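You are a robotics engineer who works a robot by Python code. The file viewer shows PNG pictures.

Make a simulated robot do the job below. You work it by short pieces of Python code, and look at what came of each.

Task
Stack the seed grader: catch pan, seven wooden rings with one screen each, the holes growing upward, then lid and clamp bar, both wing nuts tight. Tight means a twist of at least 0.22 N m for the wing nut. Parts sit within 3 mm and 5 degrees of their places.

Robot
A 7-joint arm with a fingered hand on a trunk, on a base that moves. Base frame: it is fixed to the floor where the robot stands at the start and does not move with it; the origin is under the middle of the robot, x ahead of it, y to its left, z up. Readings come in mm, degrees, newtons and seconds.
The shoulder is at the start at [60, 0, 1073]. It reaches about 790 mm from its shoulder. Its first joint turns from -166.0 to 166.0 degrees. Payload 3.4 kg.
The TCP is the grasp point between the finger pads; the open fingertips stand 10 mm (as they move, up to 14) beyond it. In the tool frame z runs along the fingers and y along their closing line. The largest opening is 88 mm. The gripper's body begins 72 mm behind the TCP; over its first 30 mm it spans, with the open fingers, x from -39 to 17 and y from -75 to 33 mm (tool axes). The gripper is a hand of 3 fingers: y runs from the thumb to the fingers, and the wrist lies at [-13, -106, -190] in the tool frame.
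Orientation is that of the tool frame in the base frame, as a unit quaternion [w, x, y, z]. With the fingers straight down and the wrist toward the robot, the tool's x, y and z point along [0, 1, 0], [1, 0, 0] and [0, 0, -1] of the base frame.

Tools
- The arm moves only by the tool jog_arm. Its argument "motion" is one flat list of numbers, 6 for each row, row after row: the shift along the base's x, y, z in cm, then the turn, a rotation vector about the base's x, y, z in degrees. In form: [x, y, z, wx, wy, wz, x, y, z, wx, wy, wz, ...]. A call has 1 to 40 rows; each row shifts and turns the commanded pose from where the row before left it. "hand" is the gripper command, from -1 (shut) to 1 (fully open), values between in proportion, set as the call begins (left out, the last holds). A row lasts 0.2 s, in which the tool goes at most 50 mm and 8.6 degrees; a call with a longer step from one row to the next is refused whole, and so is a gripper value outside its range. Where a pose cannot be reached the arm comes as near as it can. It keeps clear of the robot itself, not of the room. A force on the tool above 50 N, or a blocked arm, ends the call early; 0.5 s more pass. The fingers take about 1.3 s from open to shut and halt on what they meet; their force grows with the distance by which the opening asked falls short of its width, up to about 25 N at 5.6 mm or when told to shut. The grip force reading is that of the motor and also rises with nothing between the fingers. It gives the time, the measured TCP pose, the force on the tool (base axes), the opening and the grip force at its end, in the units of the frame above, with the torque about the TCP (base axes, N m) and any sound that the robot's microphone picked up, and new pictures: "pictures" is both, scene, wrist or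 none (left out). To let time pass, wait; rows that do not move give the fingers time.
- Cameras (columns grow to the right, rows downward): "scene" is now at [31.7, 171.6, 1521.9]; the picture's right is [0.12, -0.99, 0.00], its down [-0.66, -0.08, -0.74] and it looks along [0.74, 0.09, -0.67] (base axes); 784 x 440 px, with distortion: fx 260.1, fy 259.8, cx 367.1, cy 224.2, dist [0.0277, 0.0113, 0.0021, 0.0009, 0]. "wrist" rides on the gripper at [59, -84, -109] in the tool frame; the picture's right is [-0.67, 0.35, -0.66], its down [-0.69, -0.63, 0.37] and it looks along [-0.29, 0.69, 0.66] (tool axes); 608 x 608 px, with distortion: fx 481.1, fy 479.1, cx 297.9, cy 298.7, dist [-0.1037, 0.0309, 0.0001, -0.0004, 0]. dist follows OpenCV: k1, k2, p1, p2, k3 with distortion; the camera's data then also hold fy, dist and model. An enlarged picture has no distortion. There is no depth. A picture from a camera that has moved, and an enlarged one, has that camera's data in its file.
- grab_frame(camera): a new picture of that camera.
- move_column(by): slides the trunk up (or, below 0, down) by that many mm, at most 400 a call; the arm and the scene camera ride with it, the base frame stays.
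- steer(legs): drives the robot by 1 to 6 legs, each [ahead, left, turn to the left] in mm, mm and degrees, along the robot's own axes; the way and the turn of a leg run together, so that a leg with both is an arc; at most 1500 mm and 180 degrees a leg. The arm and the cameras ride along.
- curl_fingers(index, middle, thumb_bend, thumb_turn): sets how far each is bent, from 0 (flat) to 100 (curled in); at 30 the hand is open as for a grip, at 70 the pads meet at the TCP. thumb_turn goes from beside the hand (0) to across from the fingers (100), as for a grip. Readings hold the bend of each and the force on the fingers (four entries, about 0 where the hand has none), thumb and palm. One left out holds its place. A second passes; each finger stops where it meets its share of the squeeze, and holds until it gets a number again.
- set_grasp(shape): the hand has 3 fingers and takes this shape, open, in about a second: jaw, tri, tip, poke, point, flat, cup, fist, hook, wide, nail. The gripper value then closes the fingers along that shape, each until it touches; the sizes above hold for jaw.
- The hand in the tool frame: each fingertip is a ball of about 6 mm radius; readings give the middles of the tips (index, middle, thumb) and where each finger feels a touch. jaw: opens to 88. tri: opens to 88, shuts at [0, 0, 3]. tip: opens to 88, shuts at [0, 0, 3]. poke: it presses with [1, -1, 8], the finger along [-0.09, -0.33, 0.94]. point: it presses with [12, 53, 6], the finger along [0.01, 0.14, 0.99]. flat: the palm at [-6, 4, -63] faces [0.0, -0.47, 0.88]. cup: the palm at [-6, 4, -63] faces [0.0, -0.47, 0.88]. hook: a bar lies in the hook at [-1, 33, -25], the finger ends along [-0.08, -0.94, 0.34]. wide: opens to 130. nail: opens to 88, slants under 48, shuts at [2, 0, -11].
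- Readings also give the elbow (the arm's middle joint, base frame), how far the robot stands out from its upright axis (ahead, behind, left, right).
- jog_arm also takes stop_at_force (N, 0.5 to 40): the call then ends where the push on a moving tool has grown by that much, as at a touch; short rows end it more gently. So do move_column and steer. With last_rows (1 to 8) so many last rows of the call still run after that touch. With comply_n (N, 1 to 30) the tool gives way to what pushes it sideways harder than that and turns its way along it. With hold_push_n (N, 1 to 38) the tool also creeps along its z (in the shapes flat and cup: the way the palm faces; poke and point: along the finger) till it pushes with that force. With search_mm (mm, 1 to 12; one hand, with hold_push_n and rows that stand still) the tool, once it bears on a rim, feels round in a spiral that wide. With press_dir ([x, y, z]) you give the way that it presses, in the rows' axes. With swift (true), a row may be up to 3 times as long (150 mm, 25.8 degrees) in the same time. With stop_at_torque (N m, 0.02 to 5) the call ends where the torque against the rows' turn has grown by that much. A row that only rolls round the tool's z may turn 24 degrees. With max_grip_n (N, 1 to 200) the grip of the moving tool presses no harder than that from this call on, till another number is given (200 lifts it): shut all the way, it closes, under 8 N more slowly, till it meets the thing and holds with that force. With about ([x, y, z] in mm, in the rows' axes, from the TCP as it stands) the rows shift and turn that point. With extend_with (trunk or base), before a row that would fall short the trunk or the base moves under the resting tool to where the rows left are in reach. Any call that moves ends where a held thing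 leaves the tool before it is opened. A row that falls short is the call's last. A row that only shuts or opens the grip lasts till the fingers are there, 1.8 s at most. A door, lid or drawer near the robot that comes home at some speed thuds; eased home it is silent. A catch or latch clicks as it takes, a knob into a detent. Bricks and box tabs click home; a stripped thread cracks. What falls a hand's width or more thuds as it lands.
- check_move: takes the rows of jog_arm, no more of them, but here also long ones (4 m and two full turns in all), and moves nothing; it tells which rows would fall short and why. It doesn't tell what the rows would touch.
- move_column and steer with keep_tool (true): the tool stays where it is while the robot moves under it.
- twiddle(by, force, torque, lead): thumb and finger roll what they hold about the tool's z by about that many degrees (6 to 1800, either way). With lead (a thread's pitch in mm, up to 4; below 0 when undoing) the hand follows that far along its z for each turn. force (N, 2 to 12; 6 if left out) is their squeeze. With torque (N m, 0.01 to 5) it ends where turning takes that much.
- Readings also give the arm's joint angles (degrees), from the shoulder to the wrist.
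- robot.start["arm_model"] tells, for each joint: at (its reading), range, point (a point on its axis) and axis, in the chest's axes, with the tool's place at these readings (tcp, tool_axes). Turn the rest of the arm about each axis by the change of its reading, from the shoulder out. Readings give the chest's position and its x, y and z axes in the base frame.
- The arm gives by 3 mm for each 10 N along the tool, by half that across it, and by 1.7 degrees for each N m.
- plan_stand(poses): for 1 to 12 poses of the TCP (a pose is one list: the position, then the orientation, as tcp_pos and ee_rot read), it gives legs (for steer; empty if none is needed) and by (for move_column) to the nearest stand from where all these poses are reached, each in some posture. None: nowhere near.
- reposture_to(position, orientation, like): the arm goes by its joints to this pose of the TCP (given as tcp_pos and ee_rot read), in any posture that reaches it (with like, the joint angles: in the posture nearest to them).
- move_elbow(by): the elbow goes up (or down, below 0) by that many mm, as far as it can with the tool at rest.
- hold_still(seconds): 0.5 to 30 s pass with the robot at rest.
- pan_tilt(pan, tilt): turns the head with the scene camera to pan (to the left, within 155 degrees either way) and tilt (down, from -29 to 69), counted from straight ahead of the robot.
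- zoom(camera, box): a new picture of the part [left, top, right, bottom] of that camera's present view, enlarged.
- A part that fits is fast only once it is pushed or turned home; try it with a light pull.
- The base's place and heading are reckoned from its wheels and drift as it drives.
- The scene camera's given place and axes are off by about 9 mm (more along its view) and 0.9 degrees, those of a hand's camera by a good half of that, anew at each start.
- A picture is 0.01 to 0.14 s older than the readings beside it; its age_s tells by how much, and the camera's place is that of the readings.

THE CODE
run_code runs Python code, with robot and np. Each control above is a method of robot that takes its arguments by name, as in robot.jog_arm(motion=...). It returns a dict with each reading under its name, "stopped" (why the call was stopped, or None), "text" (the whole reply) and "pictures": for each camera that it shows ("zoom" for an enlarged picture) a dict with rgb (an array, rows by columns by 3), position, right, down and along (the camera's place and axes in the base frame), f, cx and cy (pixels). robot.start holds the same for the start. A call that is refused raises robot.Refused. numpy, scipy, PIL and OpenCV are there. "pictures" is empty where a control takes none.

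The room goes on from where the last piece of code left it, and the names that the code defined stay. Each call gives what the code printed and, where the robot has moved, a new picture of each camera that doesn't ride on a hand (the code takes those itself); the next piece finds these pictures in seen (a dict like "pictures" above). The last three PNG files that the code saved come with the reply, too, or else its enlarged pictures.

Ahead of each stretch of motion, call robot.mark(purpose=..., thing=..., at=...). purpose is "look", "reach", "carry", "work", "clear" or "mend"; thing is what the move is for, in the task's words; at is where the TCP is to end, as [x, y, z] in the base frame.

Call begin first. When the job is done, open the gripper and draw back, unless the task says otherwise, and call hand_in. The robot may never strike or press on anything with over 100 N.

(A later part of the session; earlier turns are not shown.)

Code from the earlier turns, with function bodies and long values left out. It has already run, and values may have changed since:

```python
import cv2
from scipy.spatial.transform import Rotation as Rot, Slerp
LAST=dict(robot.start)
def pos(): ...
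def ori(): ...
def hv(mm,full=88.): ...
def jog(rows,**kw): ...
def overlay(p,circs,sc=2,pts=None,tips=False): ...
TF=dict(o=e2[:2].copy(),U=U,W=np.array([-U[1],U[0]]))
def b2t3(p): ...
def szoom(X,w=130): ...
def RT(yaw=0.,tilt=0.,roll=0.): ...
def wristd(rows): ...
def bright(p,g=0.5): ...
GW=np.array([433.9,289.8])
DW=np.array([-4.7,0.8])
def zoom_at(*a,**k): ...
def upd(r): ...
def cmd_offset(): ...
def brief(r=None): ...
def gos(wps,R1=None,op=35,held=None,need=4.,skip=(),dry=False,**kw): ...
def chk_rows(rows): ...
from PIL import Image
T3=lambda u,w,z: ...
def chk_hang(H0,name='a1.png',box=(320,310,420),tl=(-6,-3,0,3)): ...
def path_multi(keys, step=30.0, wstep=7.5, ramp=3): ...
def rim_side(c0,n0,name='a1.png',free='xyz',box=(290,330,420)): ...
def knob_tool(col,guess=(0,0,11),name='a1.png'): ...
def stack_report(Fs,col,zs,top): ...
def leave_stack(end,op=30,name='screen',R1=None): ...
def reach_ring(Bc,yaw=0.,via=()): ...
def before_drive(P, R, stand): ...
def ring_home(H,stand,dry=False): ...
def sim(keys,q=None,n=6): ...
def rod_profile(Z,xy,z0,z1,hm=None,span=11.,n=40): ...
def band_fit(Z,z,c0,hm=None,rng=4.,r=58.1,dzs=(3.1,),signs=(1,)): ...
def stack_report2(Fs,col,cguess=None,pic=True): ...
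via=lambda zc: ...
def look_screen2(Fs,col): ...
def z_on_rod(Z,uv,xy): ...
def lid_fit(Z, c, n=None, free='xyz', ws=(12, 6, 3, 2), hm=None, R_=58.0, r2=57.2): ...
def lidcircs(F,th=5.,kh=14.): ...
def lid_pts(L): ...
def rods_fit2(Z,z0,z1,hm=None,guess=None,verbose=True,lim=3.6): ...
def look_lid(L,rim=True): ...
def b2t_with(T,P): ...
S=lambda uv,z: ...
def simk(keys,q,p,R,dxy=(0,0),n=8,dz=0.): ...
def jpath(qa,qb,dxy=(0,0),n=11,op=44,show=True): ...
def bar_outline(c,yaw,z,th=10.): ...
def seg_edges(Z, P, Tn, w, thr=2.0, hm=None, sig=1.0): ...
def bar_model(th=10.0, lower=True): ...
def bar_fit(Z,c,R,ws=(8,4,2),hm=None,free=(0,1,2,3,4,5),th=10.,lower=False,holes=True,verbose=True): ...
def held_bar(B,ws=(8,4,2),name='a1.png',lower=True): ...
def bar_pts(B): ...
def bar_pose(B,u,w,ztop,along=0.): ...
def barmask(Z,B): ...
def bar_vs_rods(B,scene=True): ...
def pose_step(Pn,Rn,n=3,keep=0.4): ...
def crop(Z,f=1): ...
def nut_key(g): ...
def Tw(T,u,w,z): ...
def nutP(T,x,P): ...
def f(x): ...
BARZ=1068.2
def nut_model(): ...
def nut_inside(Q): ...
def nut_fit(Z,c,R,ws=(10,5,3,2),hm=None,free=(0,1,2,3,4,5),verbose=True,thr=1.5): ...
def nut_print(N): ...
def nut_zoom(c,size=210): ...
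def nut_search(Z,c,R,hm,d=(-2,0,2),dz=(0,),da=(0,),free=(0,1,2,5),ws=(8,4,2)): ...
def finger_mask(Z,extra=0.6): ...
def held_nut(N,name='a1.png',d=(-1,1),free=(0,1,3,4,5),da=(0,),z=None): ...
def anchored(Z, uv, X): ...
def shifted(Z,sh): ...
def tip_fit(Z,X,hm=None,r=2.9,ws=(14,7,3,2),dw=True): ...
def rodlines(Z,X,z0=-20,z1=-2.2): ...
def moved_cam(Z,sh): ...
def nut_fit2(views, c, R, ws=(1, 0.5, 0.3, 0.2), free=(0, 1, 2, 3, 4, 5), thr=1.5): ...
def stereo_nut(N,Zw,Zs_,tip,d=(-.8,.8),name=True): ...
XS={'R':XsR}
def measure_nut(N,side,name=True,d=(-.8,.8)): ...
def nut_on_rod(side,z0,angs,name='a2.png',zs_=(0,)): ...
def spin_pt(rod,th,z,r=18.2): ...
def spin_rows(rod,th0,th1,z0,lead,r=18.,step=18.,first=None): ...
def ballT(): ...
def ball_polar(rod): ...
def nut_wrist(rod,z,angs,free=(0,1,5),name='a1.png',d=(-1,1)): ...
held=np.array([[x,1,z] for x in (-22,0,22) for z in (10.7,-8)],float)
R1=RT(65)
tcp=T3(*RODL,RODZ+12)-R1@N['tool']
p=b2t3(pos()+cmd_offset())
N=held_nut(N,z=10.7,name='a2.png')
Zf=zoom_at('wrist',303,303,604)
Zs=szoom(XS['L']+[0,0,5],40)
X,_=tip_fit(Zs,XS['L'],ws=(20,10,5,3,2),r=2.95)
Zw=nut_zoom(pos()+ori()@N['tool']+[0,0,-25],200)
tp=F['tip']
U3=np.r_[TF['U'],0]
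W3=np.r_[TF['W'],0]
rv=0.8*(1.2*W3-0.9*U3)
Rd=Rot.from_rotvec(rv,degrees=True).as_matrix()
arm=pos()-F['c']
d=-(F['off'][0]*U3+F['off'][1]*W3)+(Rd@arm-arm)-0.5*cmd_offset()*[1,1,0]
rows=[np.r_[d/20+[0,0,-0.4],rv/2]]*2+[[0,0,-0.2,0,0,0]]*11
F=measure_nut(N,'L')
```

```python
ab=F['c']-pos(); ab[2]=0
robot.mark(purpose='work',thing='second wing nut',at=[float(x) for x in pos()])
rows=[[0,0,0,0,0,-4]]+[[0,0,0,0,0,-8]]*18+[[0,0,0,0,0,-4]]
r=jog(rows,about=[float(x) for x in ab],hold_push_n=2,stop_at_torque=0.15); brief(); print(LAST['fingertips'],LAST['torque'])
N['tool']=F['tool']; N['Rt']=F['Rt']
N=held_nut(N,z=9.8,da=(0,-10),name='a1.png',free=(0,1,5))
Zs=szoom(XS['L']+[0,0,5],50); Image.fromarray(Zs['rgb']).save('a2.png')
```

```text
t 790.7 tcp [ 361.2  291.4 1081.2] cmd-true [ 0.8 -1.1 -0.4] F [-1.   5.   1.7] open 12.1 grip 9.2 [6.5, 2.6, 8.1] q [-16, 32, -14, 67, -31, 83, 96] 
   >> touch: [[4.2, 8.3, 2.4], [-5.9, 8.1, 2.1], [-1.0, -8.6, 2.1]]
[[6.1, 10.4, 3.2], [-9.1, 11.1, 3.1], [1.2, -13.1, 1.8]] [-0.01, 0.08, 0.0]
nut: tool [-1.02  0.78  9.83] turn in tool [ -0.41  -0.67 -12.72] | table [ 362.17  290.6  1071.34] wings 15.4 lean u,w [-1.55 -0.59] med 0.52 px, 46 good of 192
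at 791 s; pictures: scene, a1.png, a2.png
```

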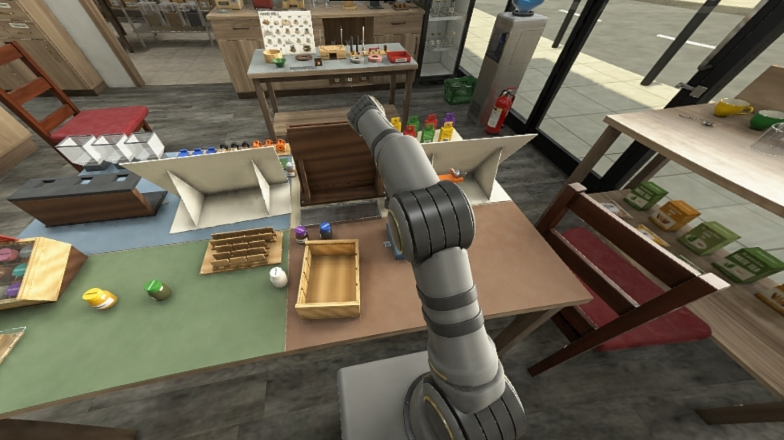

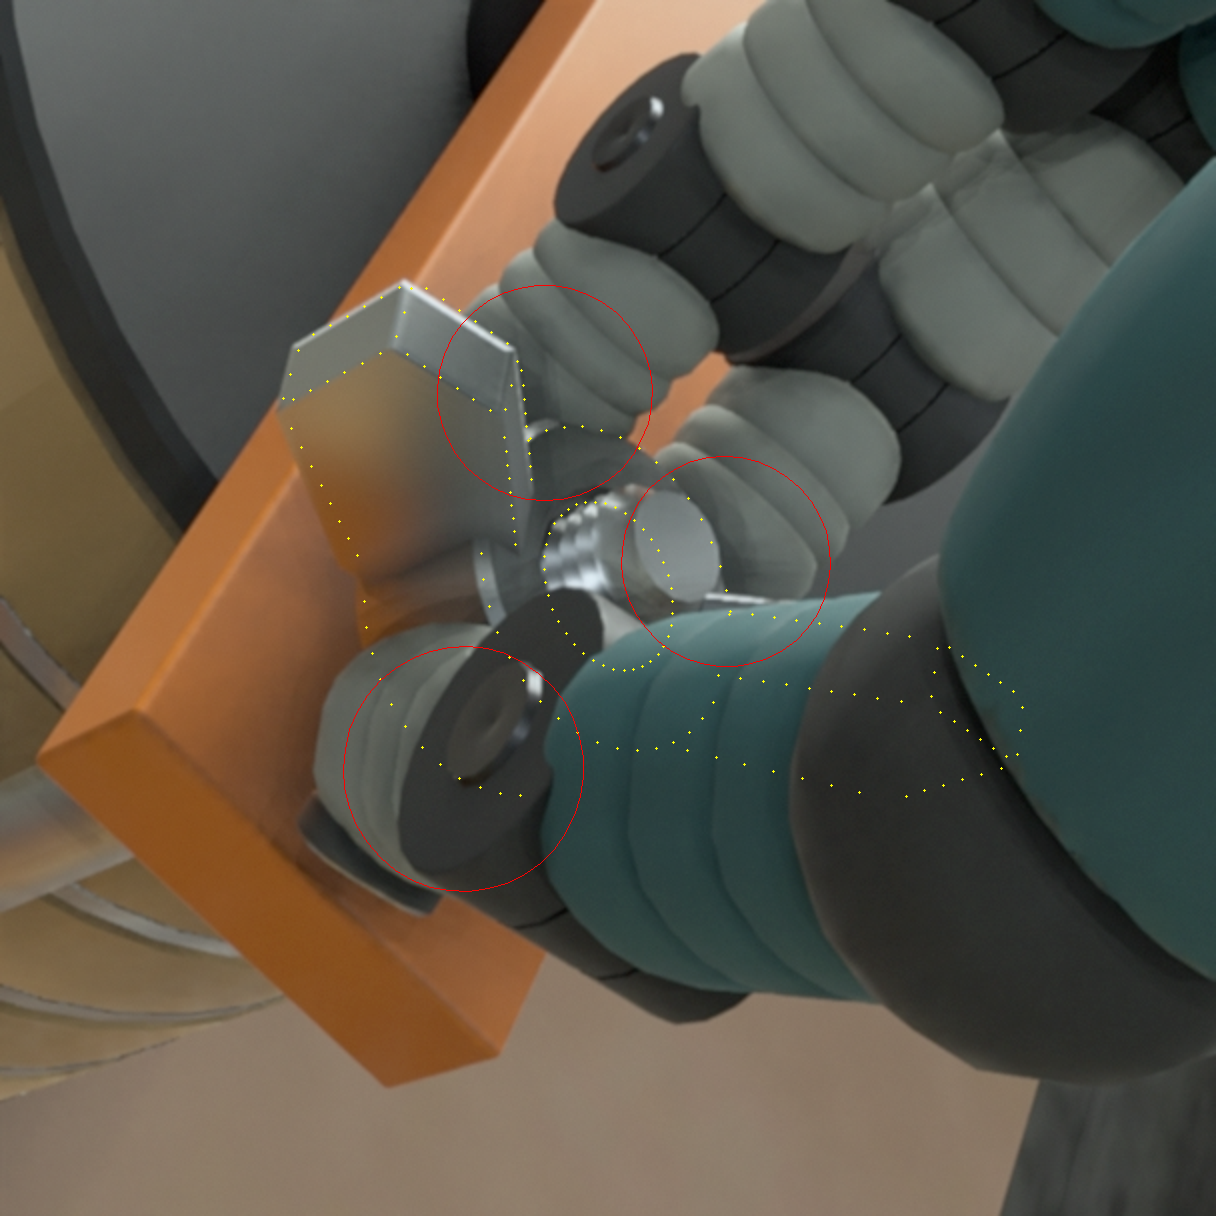

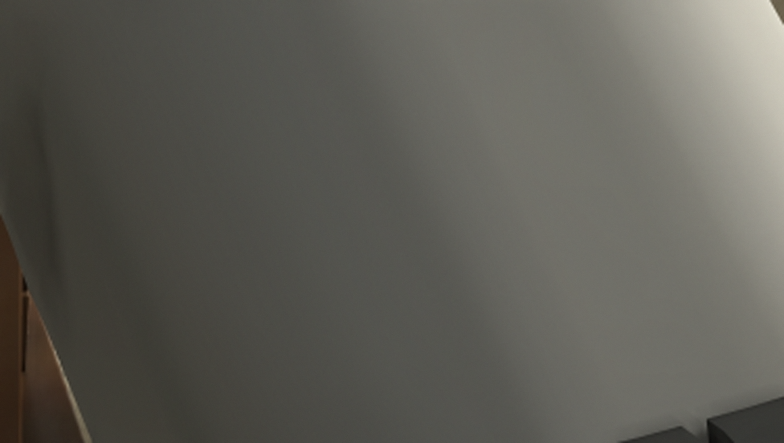

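```python
rodL=np.array([361.2,290.3]); wing=15.4
R1=RT(50); BALL=np.array([2.1,3.3,3.2]); top=spin_pt(rodL,wing+55,1112,17.8)-R1@BALL+[0,0,0]
p=pos()+cmd_offset()
robot.mark(purpose='clear',thing='second wing nut',at=[float(x) for x in top])
rows=np.r_[np.zeros((2,6)),[[0,0,0.5,0,0,0],[0,0,1.2,0,0,0],[0,0,1.3,0,0,0]]]
p1=p+[0,0,30]; dd=top-p1; ang=Rot.from_matrix(R1@ori().T).as_rotvec(degrees=True); n=17
rows=np.r_[rows,[np.r_[dd/10/n,ang/n]]*n]
print(ang,b2t3(top),chk_rows(rows).split('\n')[0],wristd(rows).max())
r=jog(rows,hand=hv(36,130)); brief()
F=nut_on_rod('L',-15.4,(10,15,20),name='a2.png',zs_=(0,))
robot.mark(purpose='work',thing='second wing nut',at=[float(x) for x in top-[0,0,26]])
upd(robot.set_grasp(shape='poke')); brief(); print(LAST['fingertips'],LAST['bend'])
Fw=nut_wrist(rodL,BARZ+4.7,(F['ang'],))
```

```text
[ -0.78  -1.87 137.26] [ 348.31  295.76 1115.2 ] every row is in reach 524.0
t 797.7 tcp [ 348.   295.4 1116.5] cmd-true [ 0.4 -0.2 -0.7] F [-0.5 -0.1  0.4] open 34.8 grip 0.1 [0.0, 0.0, 0.1] q [24, 26, 12, 68, 29, 70, -70] 
L nut base 15.49 under the tip (4.61 over the bar), wings 17.5, good 87 of 182
t 799.3 tcp [ 347.8  295.3 1116.5] cmd-true [ 0.5 -0.  -0.8] F [-0.8  1.2  0.1] open 0.1 grip 0.0 [0.0, 0.0, 0.0] q [23, 26, 12, 68, 29, 70, -70] 
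[[1.3, 6.5, 2.7], [-8.1, -1.8, -37.2], [9.4, 2.4, -31.6]] [65.0, 91.0, 100.0, 93.0]
nut [ 360.53  290.27 1072.9 ] wings 17.9 good 104 | base over the bar 4.79, side miss 0.04
at 799 s; pictures: scene, a2.png, a1.png
```

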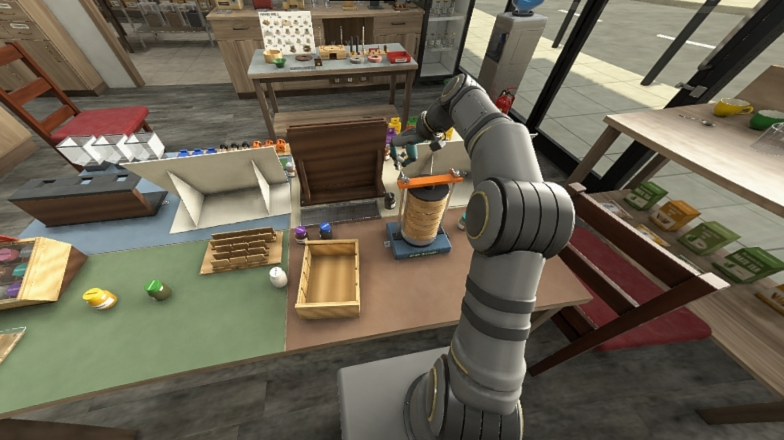

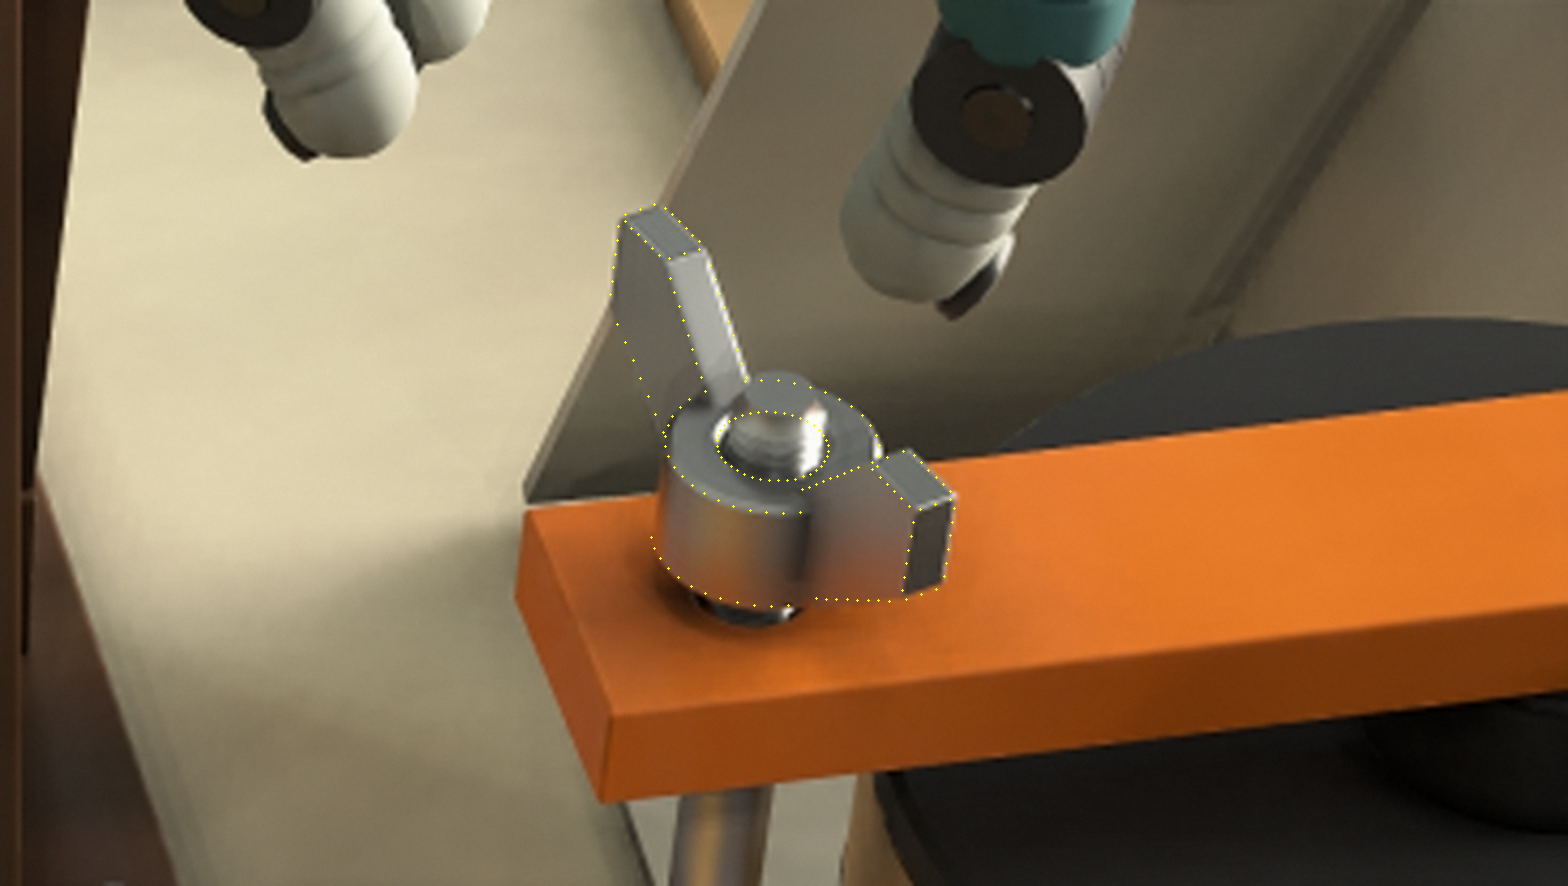

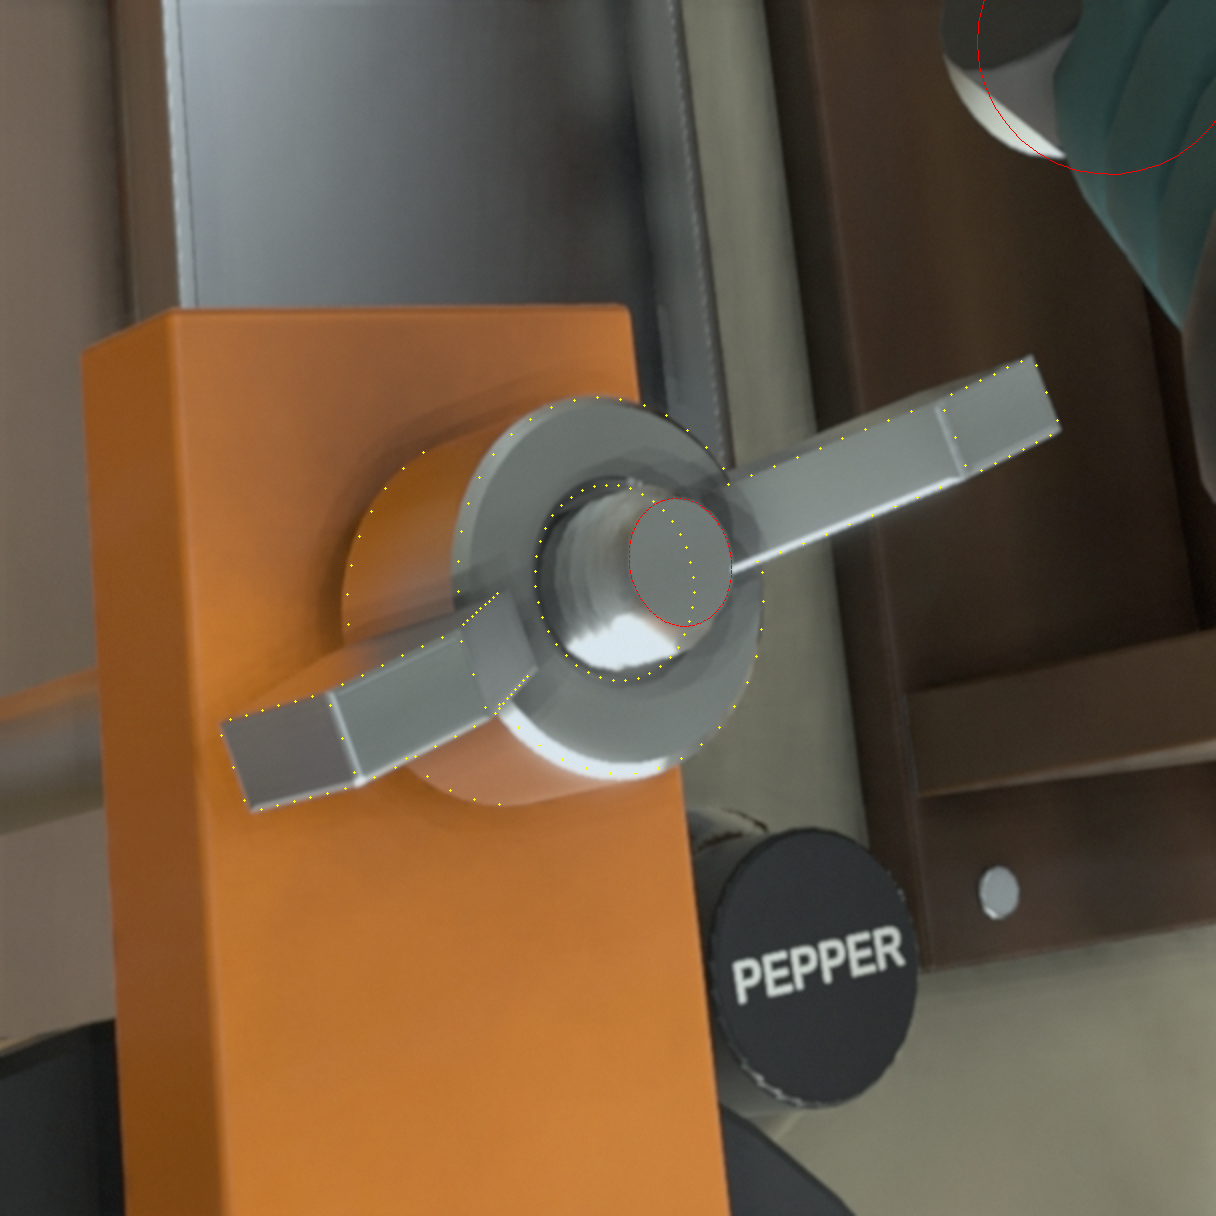

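```python
rodL=np.array([360.6,290.1]); wing=17.7; gap=4.7
rows,P=spin_rows(rodL,70,wing+22-3.25*360,BARZ+gap+13.8,1.25,r=17.8,step=19.5); print(len(rows),chk_rows(rows).split('\n')[0],wristd(rows).max())
robot.mark(purpose='work',thing='second wing nut',at=[float(x) for x in P[-1]])
r=jog(rows,stop_at_force=10); brief(); print(ball_polar(rodL),LAST['torque'],LAST['fingertips'],LAST['finger forces'])
th=ball_polar(rodL)[0]
Fw=nut_wrist(rodL,BARZ+gap-4.06,(th-10,th-18,th-26,th-35,th-45))
F=nut_on_rod('L',-20.1+Fw['gap'],(Fw['ang'],),name='a2.png',zs_=(-.4,0,.4))
```

```text
68 every row is in reach 515.0
t 816.7 tcp [ 377.8  302.2 1082.4] cmd-true [ 0.5 -1.7  1.3] F [-2.2  1.9  0.2] open 0.1 grip 0.2 [2.3, 0.1, 0.1] q [27, 31, 12, 69, 29, 68, -75] 
   >> touch: [[3.4, 0.5, 3.7], -, -]
(np.float64(-44.0), np.float64(19.6), np.float64(1078.0)) [-0.03, -0.02, 0.01] [[0.8, 4.1, 4.3], [-7.3, -3.1, -39.0], [5.1, -2.8, -35.0]] [2.3, 0.1, 0.0, 0.0, 0.1, 0.1]
nut [ 361.21  289.67 1068.84] wings -65.1 good 101 | base over the bar 1.19, side miss 0.45
L nut base 19.48 under the tip (0.62 over the bar), wings -66.9, good 107 of 184
at 817 s; pictures: scene, a1.png, a2.png
```

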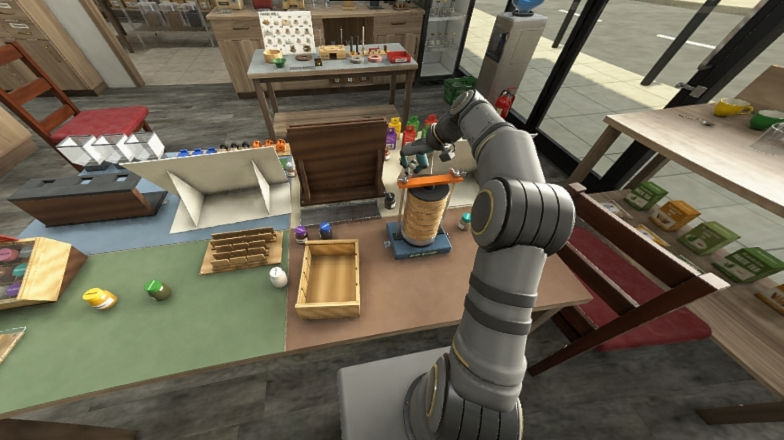

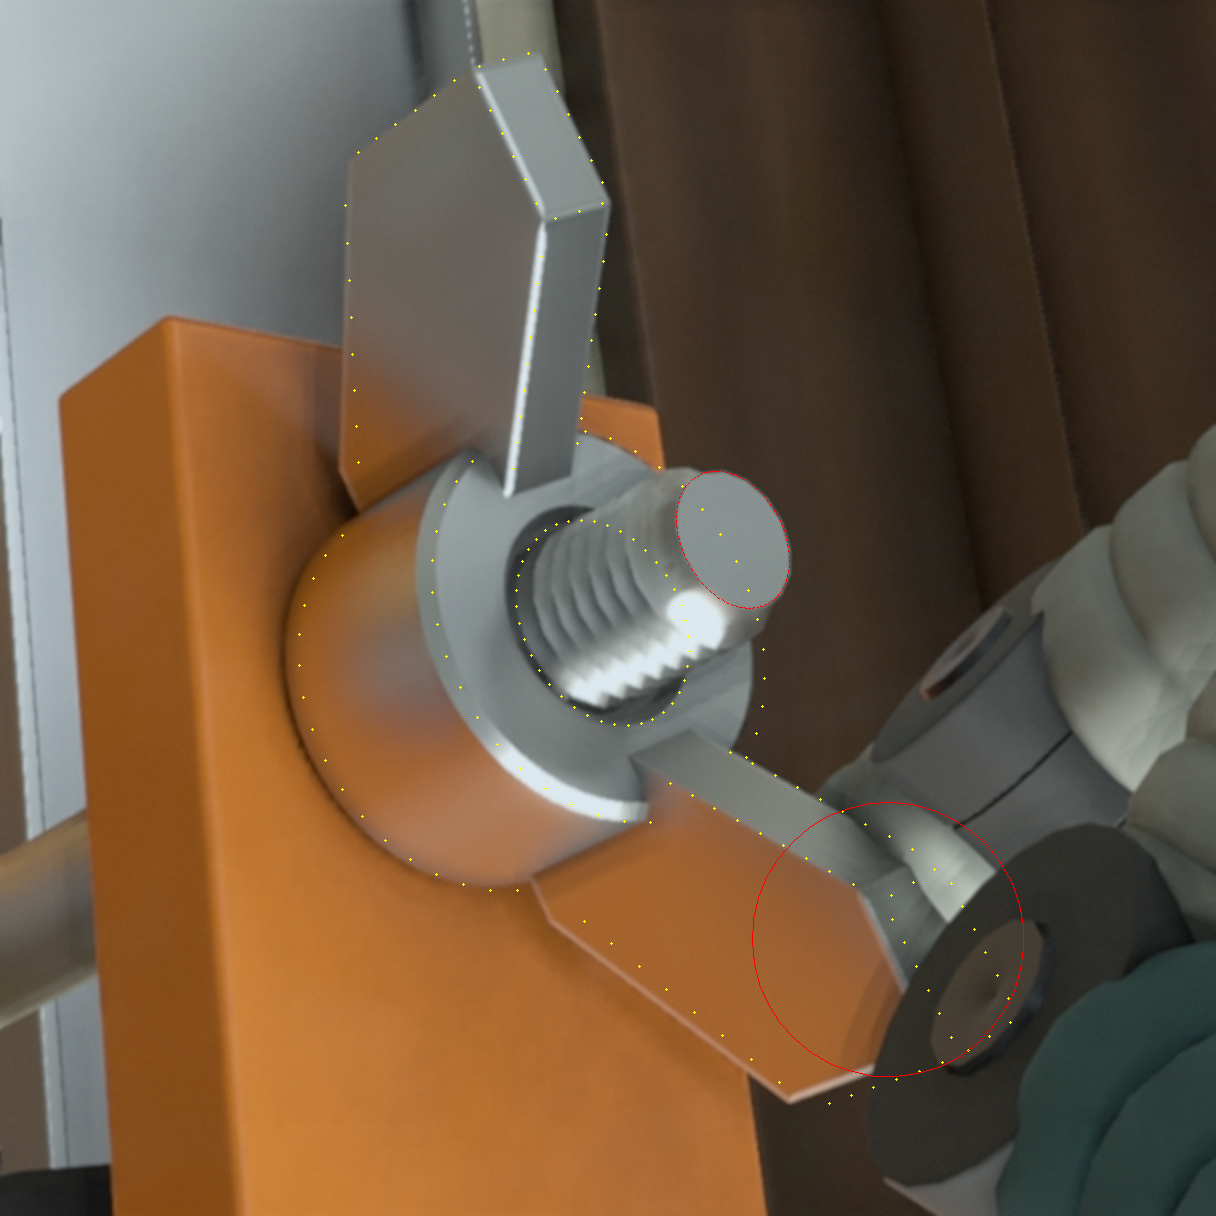

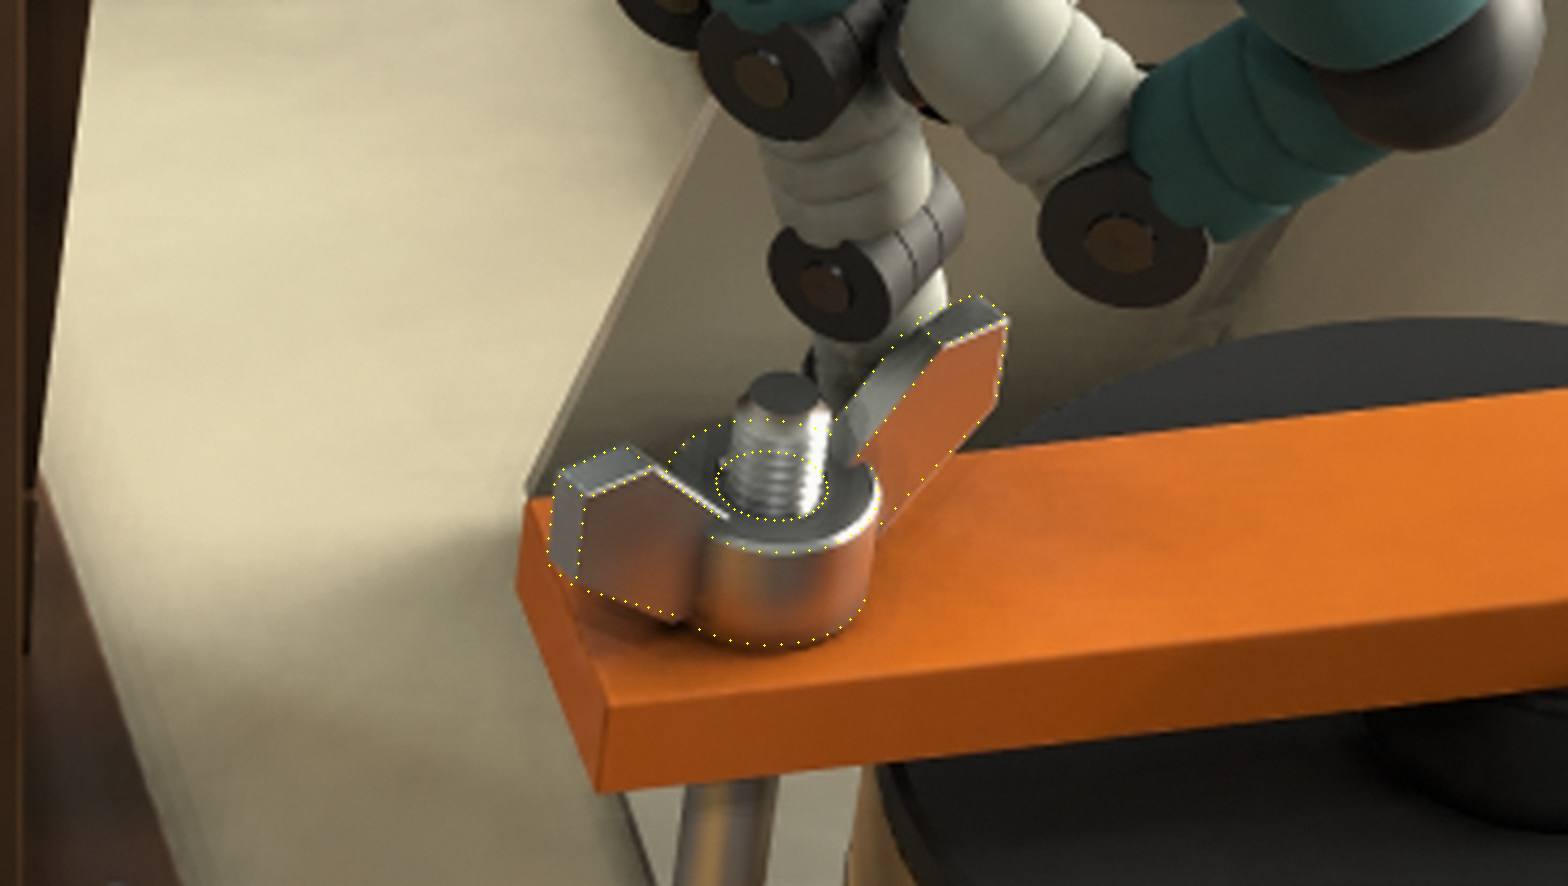

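```python
gap=0.62
rows,P=spin_rows(rodL,-52,-52-360,BARZ+gap+14.3,1.25,r=17.5,step=15); print(len(rows))
r=jog(rows,stop_at_force=6); brief(); print(ball_polar(rodL),LAST['torque'],LAST['fingertips'],LAST['finger forces'])
th=ball_polar(rodL)[0]
F=nut_on_rod('L',-20.1,(th-10,th-18,th-26,th-35,th-45,th-55),name='a2.png',zs_=(-.4,.2))
Zw=nut_zoom(T3(*rodL,BARZ),170); overlay(bright(Zw,.8),[],tips=True).save('a1.png')
```

```text
25
t 820.5 tcp [ 353.7  277.  1086.5] cmd-true [ 0.4  0.3 -0. ] F [ 1.  -3.   0.8] open 0.1 grip 0.0 [3.3, 0.1, 0.0] q [27, 23, 14, 79, 30, 65, -75] | stopped
   >> touch: [[-2.8, 6.2, 2.1], -, -] / stopped in row 15
(np.float64(143.6), np.float64(16.2), np.float64(1083.6)) [0.05, -0.01, 0.01] [[1.7, 2.1, 2.8], [-7.3, -3.1, -39.0], [5.1, -2.8, -35.0]] [3.3, 0.1, 0.0, 0.0, 0.0, 0.0]
L nut base 20.32 under the tip (-0.22 over the bar), wings 117.0, good 56 of 184
at 820 s; pictures: scene, a2.png, a1.png
```

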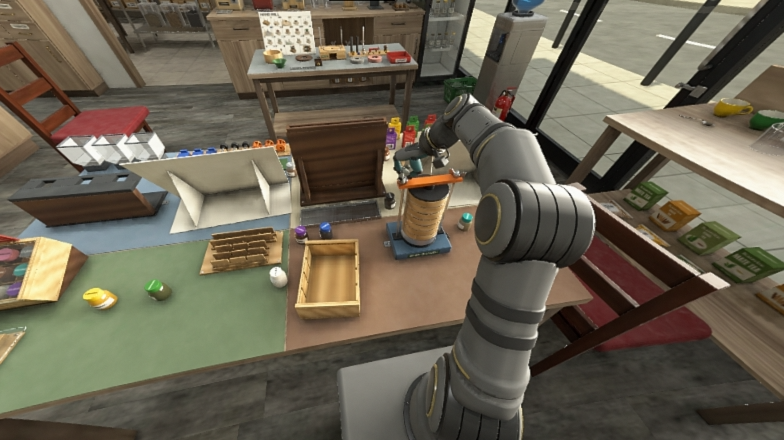

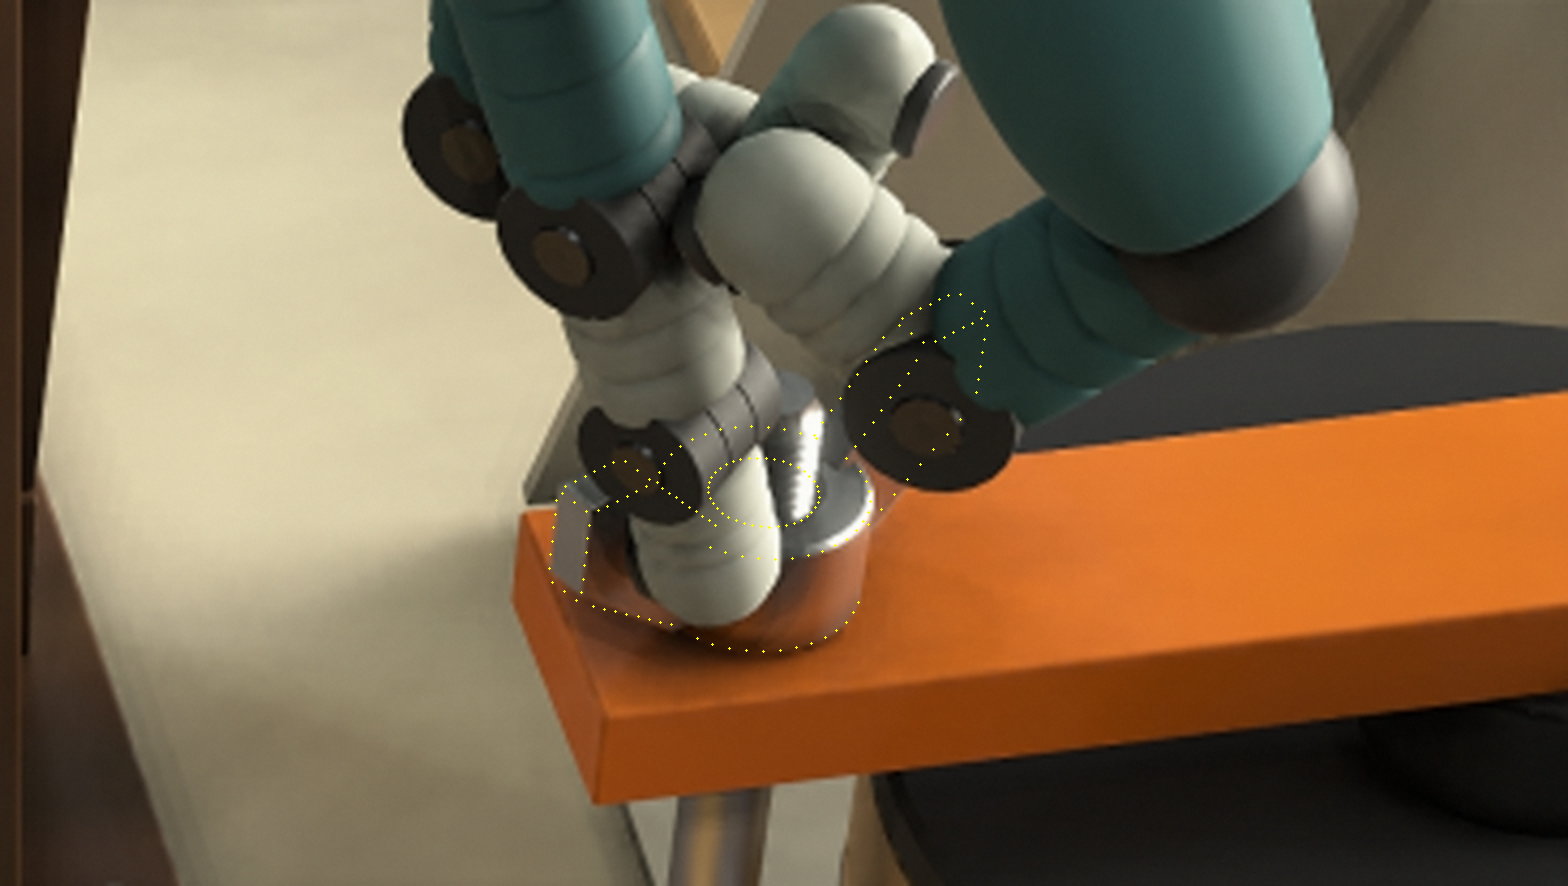

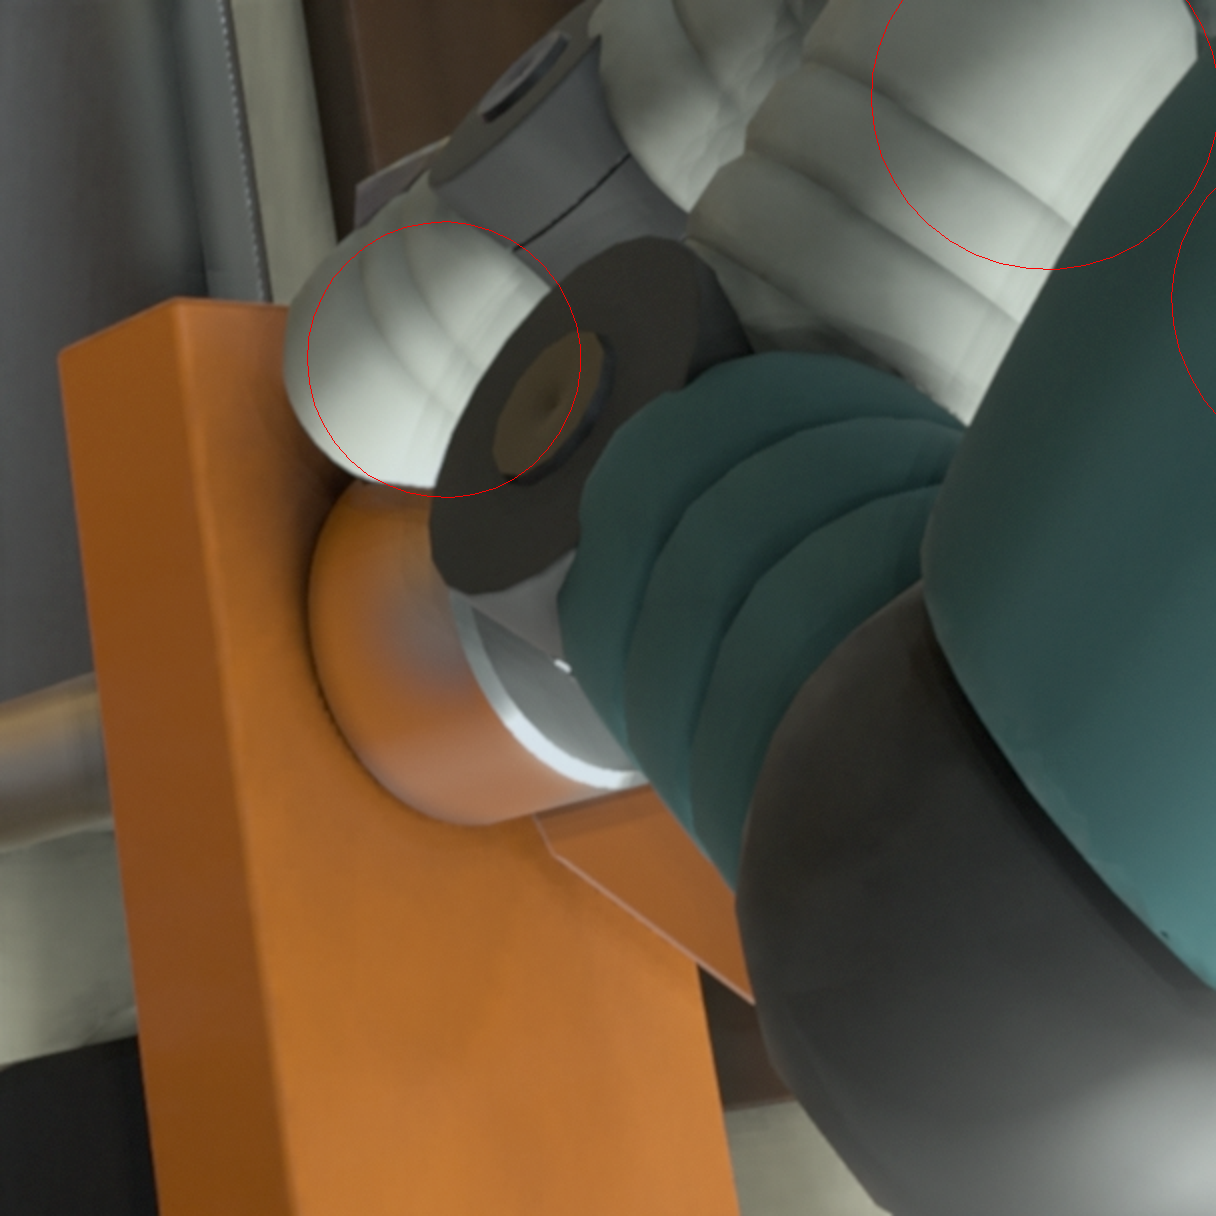

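```python
rows,P=spin_rows(rodL,138,138-170,BARZ+14.0,1.25,r=17.8,step=12); print(len(rows))
r=jog(rows,stop_at_force=8); brief(); print(ball_polar(rodL),LAST['torque'],LAST['fingertips'],LAST['finger forces'])
th=ball_polar(rodL)[0]
F=nut_on_rod('L',-20.3,(th-10,th-18,th-26,th-35,th-45,th-55),name='a2.png',zs_=(-.4,.2))
Zs=szoom(T3(*GW,1068),130); Image.fromarray(Zs['rgb']).save('a1.png')
```

```text
16
t 823.4 tcp [ 351.9  303.4 1086.1] cmd-true [-1.   0.1 -0.7] F [-0.4 -1.   0.2] open 0.1 grip 0.0 [0.3, 0.1, 0.0] q [25, 29, 13, 70, 28, 67, -72] | stopped
   >> touch: [[-2.0, 7.5, 5.0], -, -] / stopped in row 12
(np.float64(39.2), np.float64(26.3), np.float64(1080.9)) [-0.03, 0.03, 0.01] [[-0.3, 10.6, 5.1], [-7.3, -3.1, -39.0], [5.1, -2.8, -35.0]] [0.3, 0.1, 0.0, 0.0, 0.0, 0.0]
L nut base 20.30 under the tip (-0.20 over the bar), wings 29.7, good 73 of 183
at 823 s; pictures: scene, a2.png, a1.png
```

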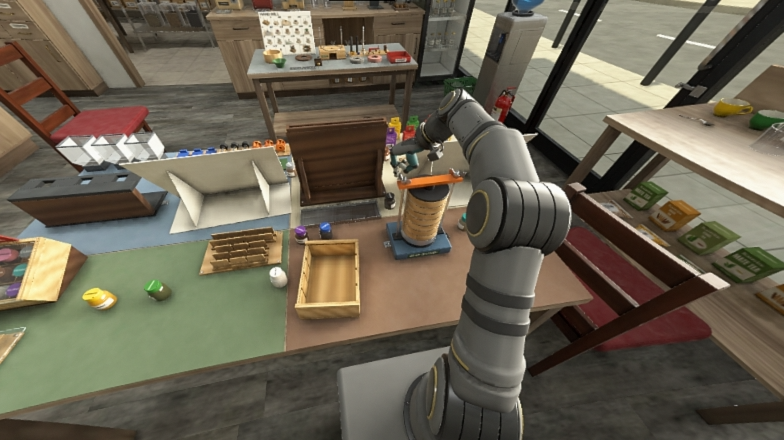

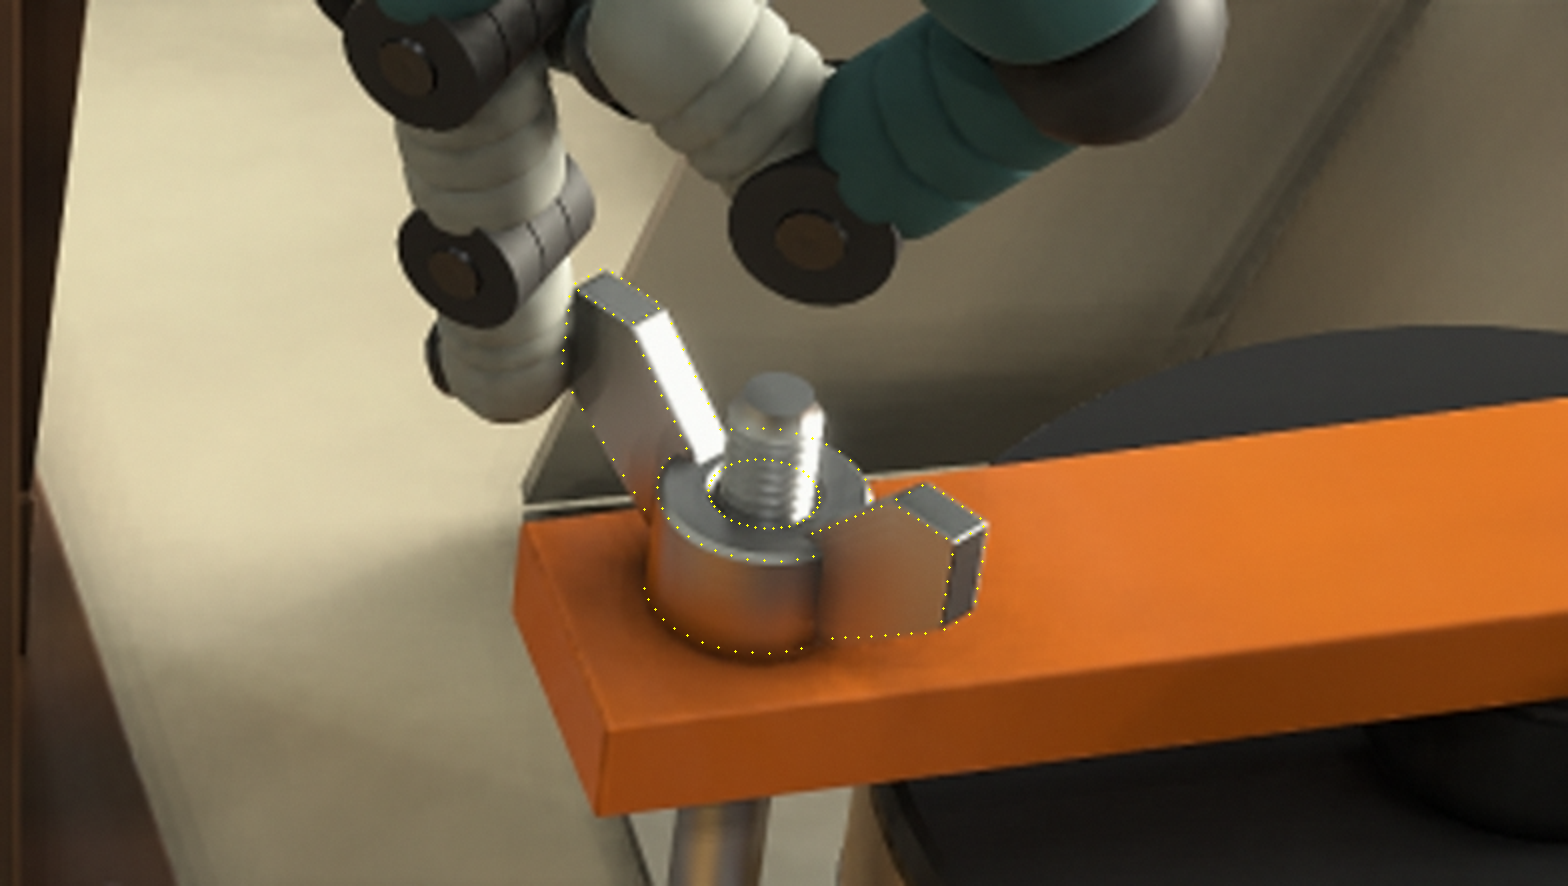

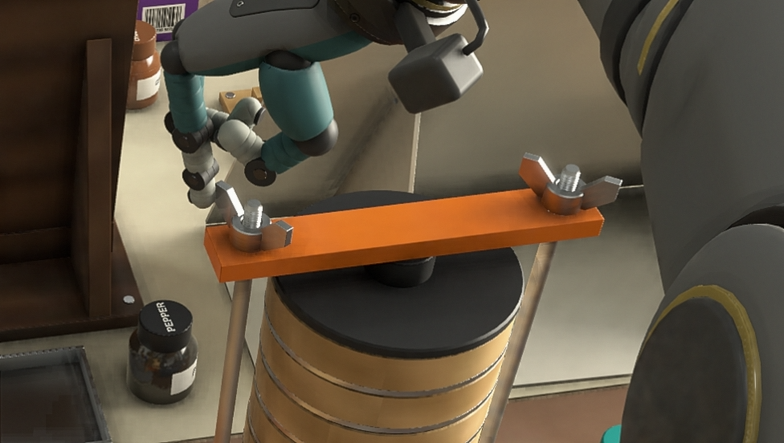

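```python
Fr=nut_on_rod('R',-19.5,(-126,-132),name='a2.png',zs_=(0,))
Zs=szoom(T3(GW[0]-DW[0],GW[1]-DW[1],1066),100)
hsv=cv2.cvtColor(Zs['rgb'],cv2.COLOR_RGB2HSV); org=((hsv[...,0]<16)&(hsv[...,1]>150)).astype(np.uint8)
hm=~(cv2.dilate(org,np.ones((15,15),np.uint8))>0)
Bs=bar_fit(Zs,T3(GW[0]-DW[0],GW[1]-DW[1],BARZ),RT(0),ws=(8,4,2),hm=hm,free=(0,1,5),holes=False)
overlay(Zs,[],pts=Bs['model']).save('a1.png')
```

```text
R nut base 19.37 under the tip (0.73 over the bar), wings -128.5, good 76 of 189
bar: tool [-43.7  -75.16  18.9 ] turn in tool [-0.55  0.44 49.29] | table [ 437.72  288.43 1068.2 ] along -179.34 lean u,w [0. 0.] th 10.0 med 0.25 px inl 0.92 N 91
at 823 s; pictures: a2.png, a1.png
```

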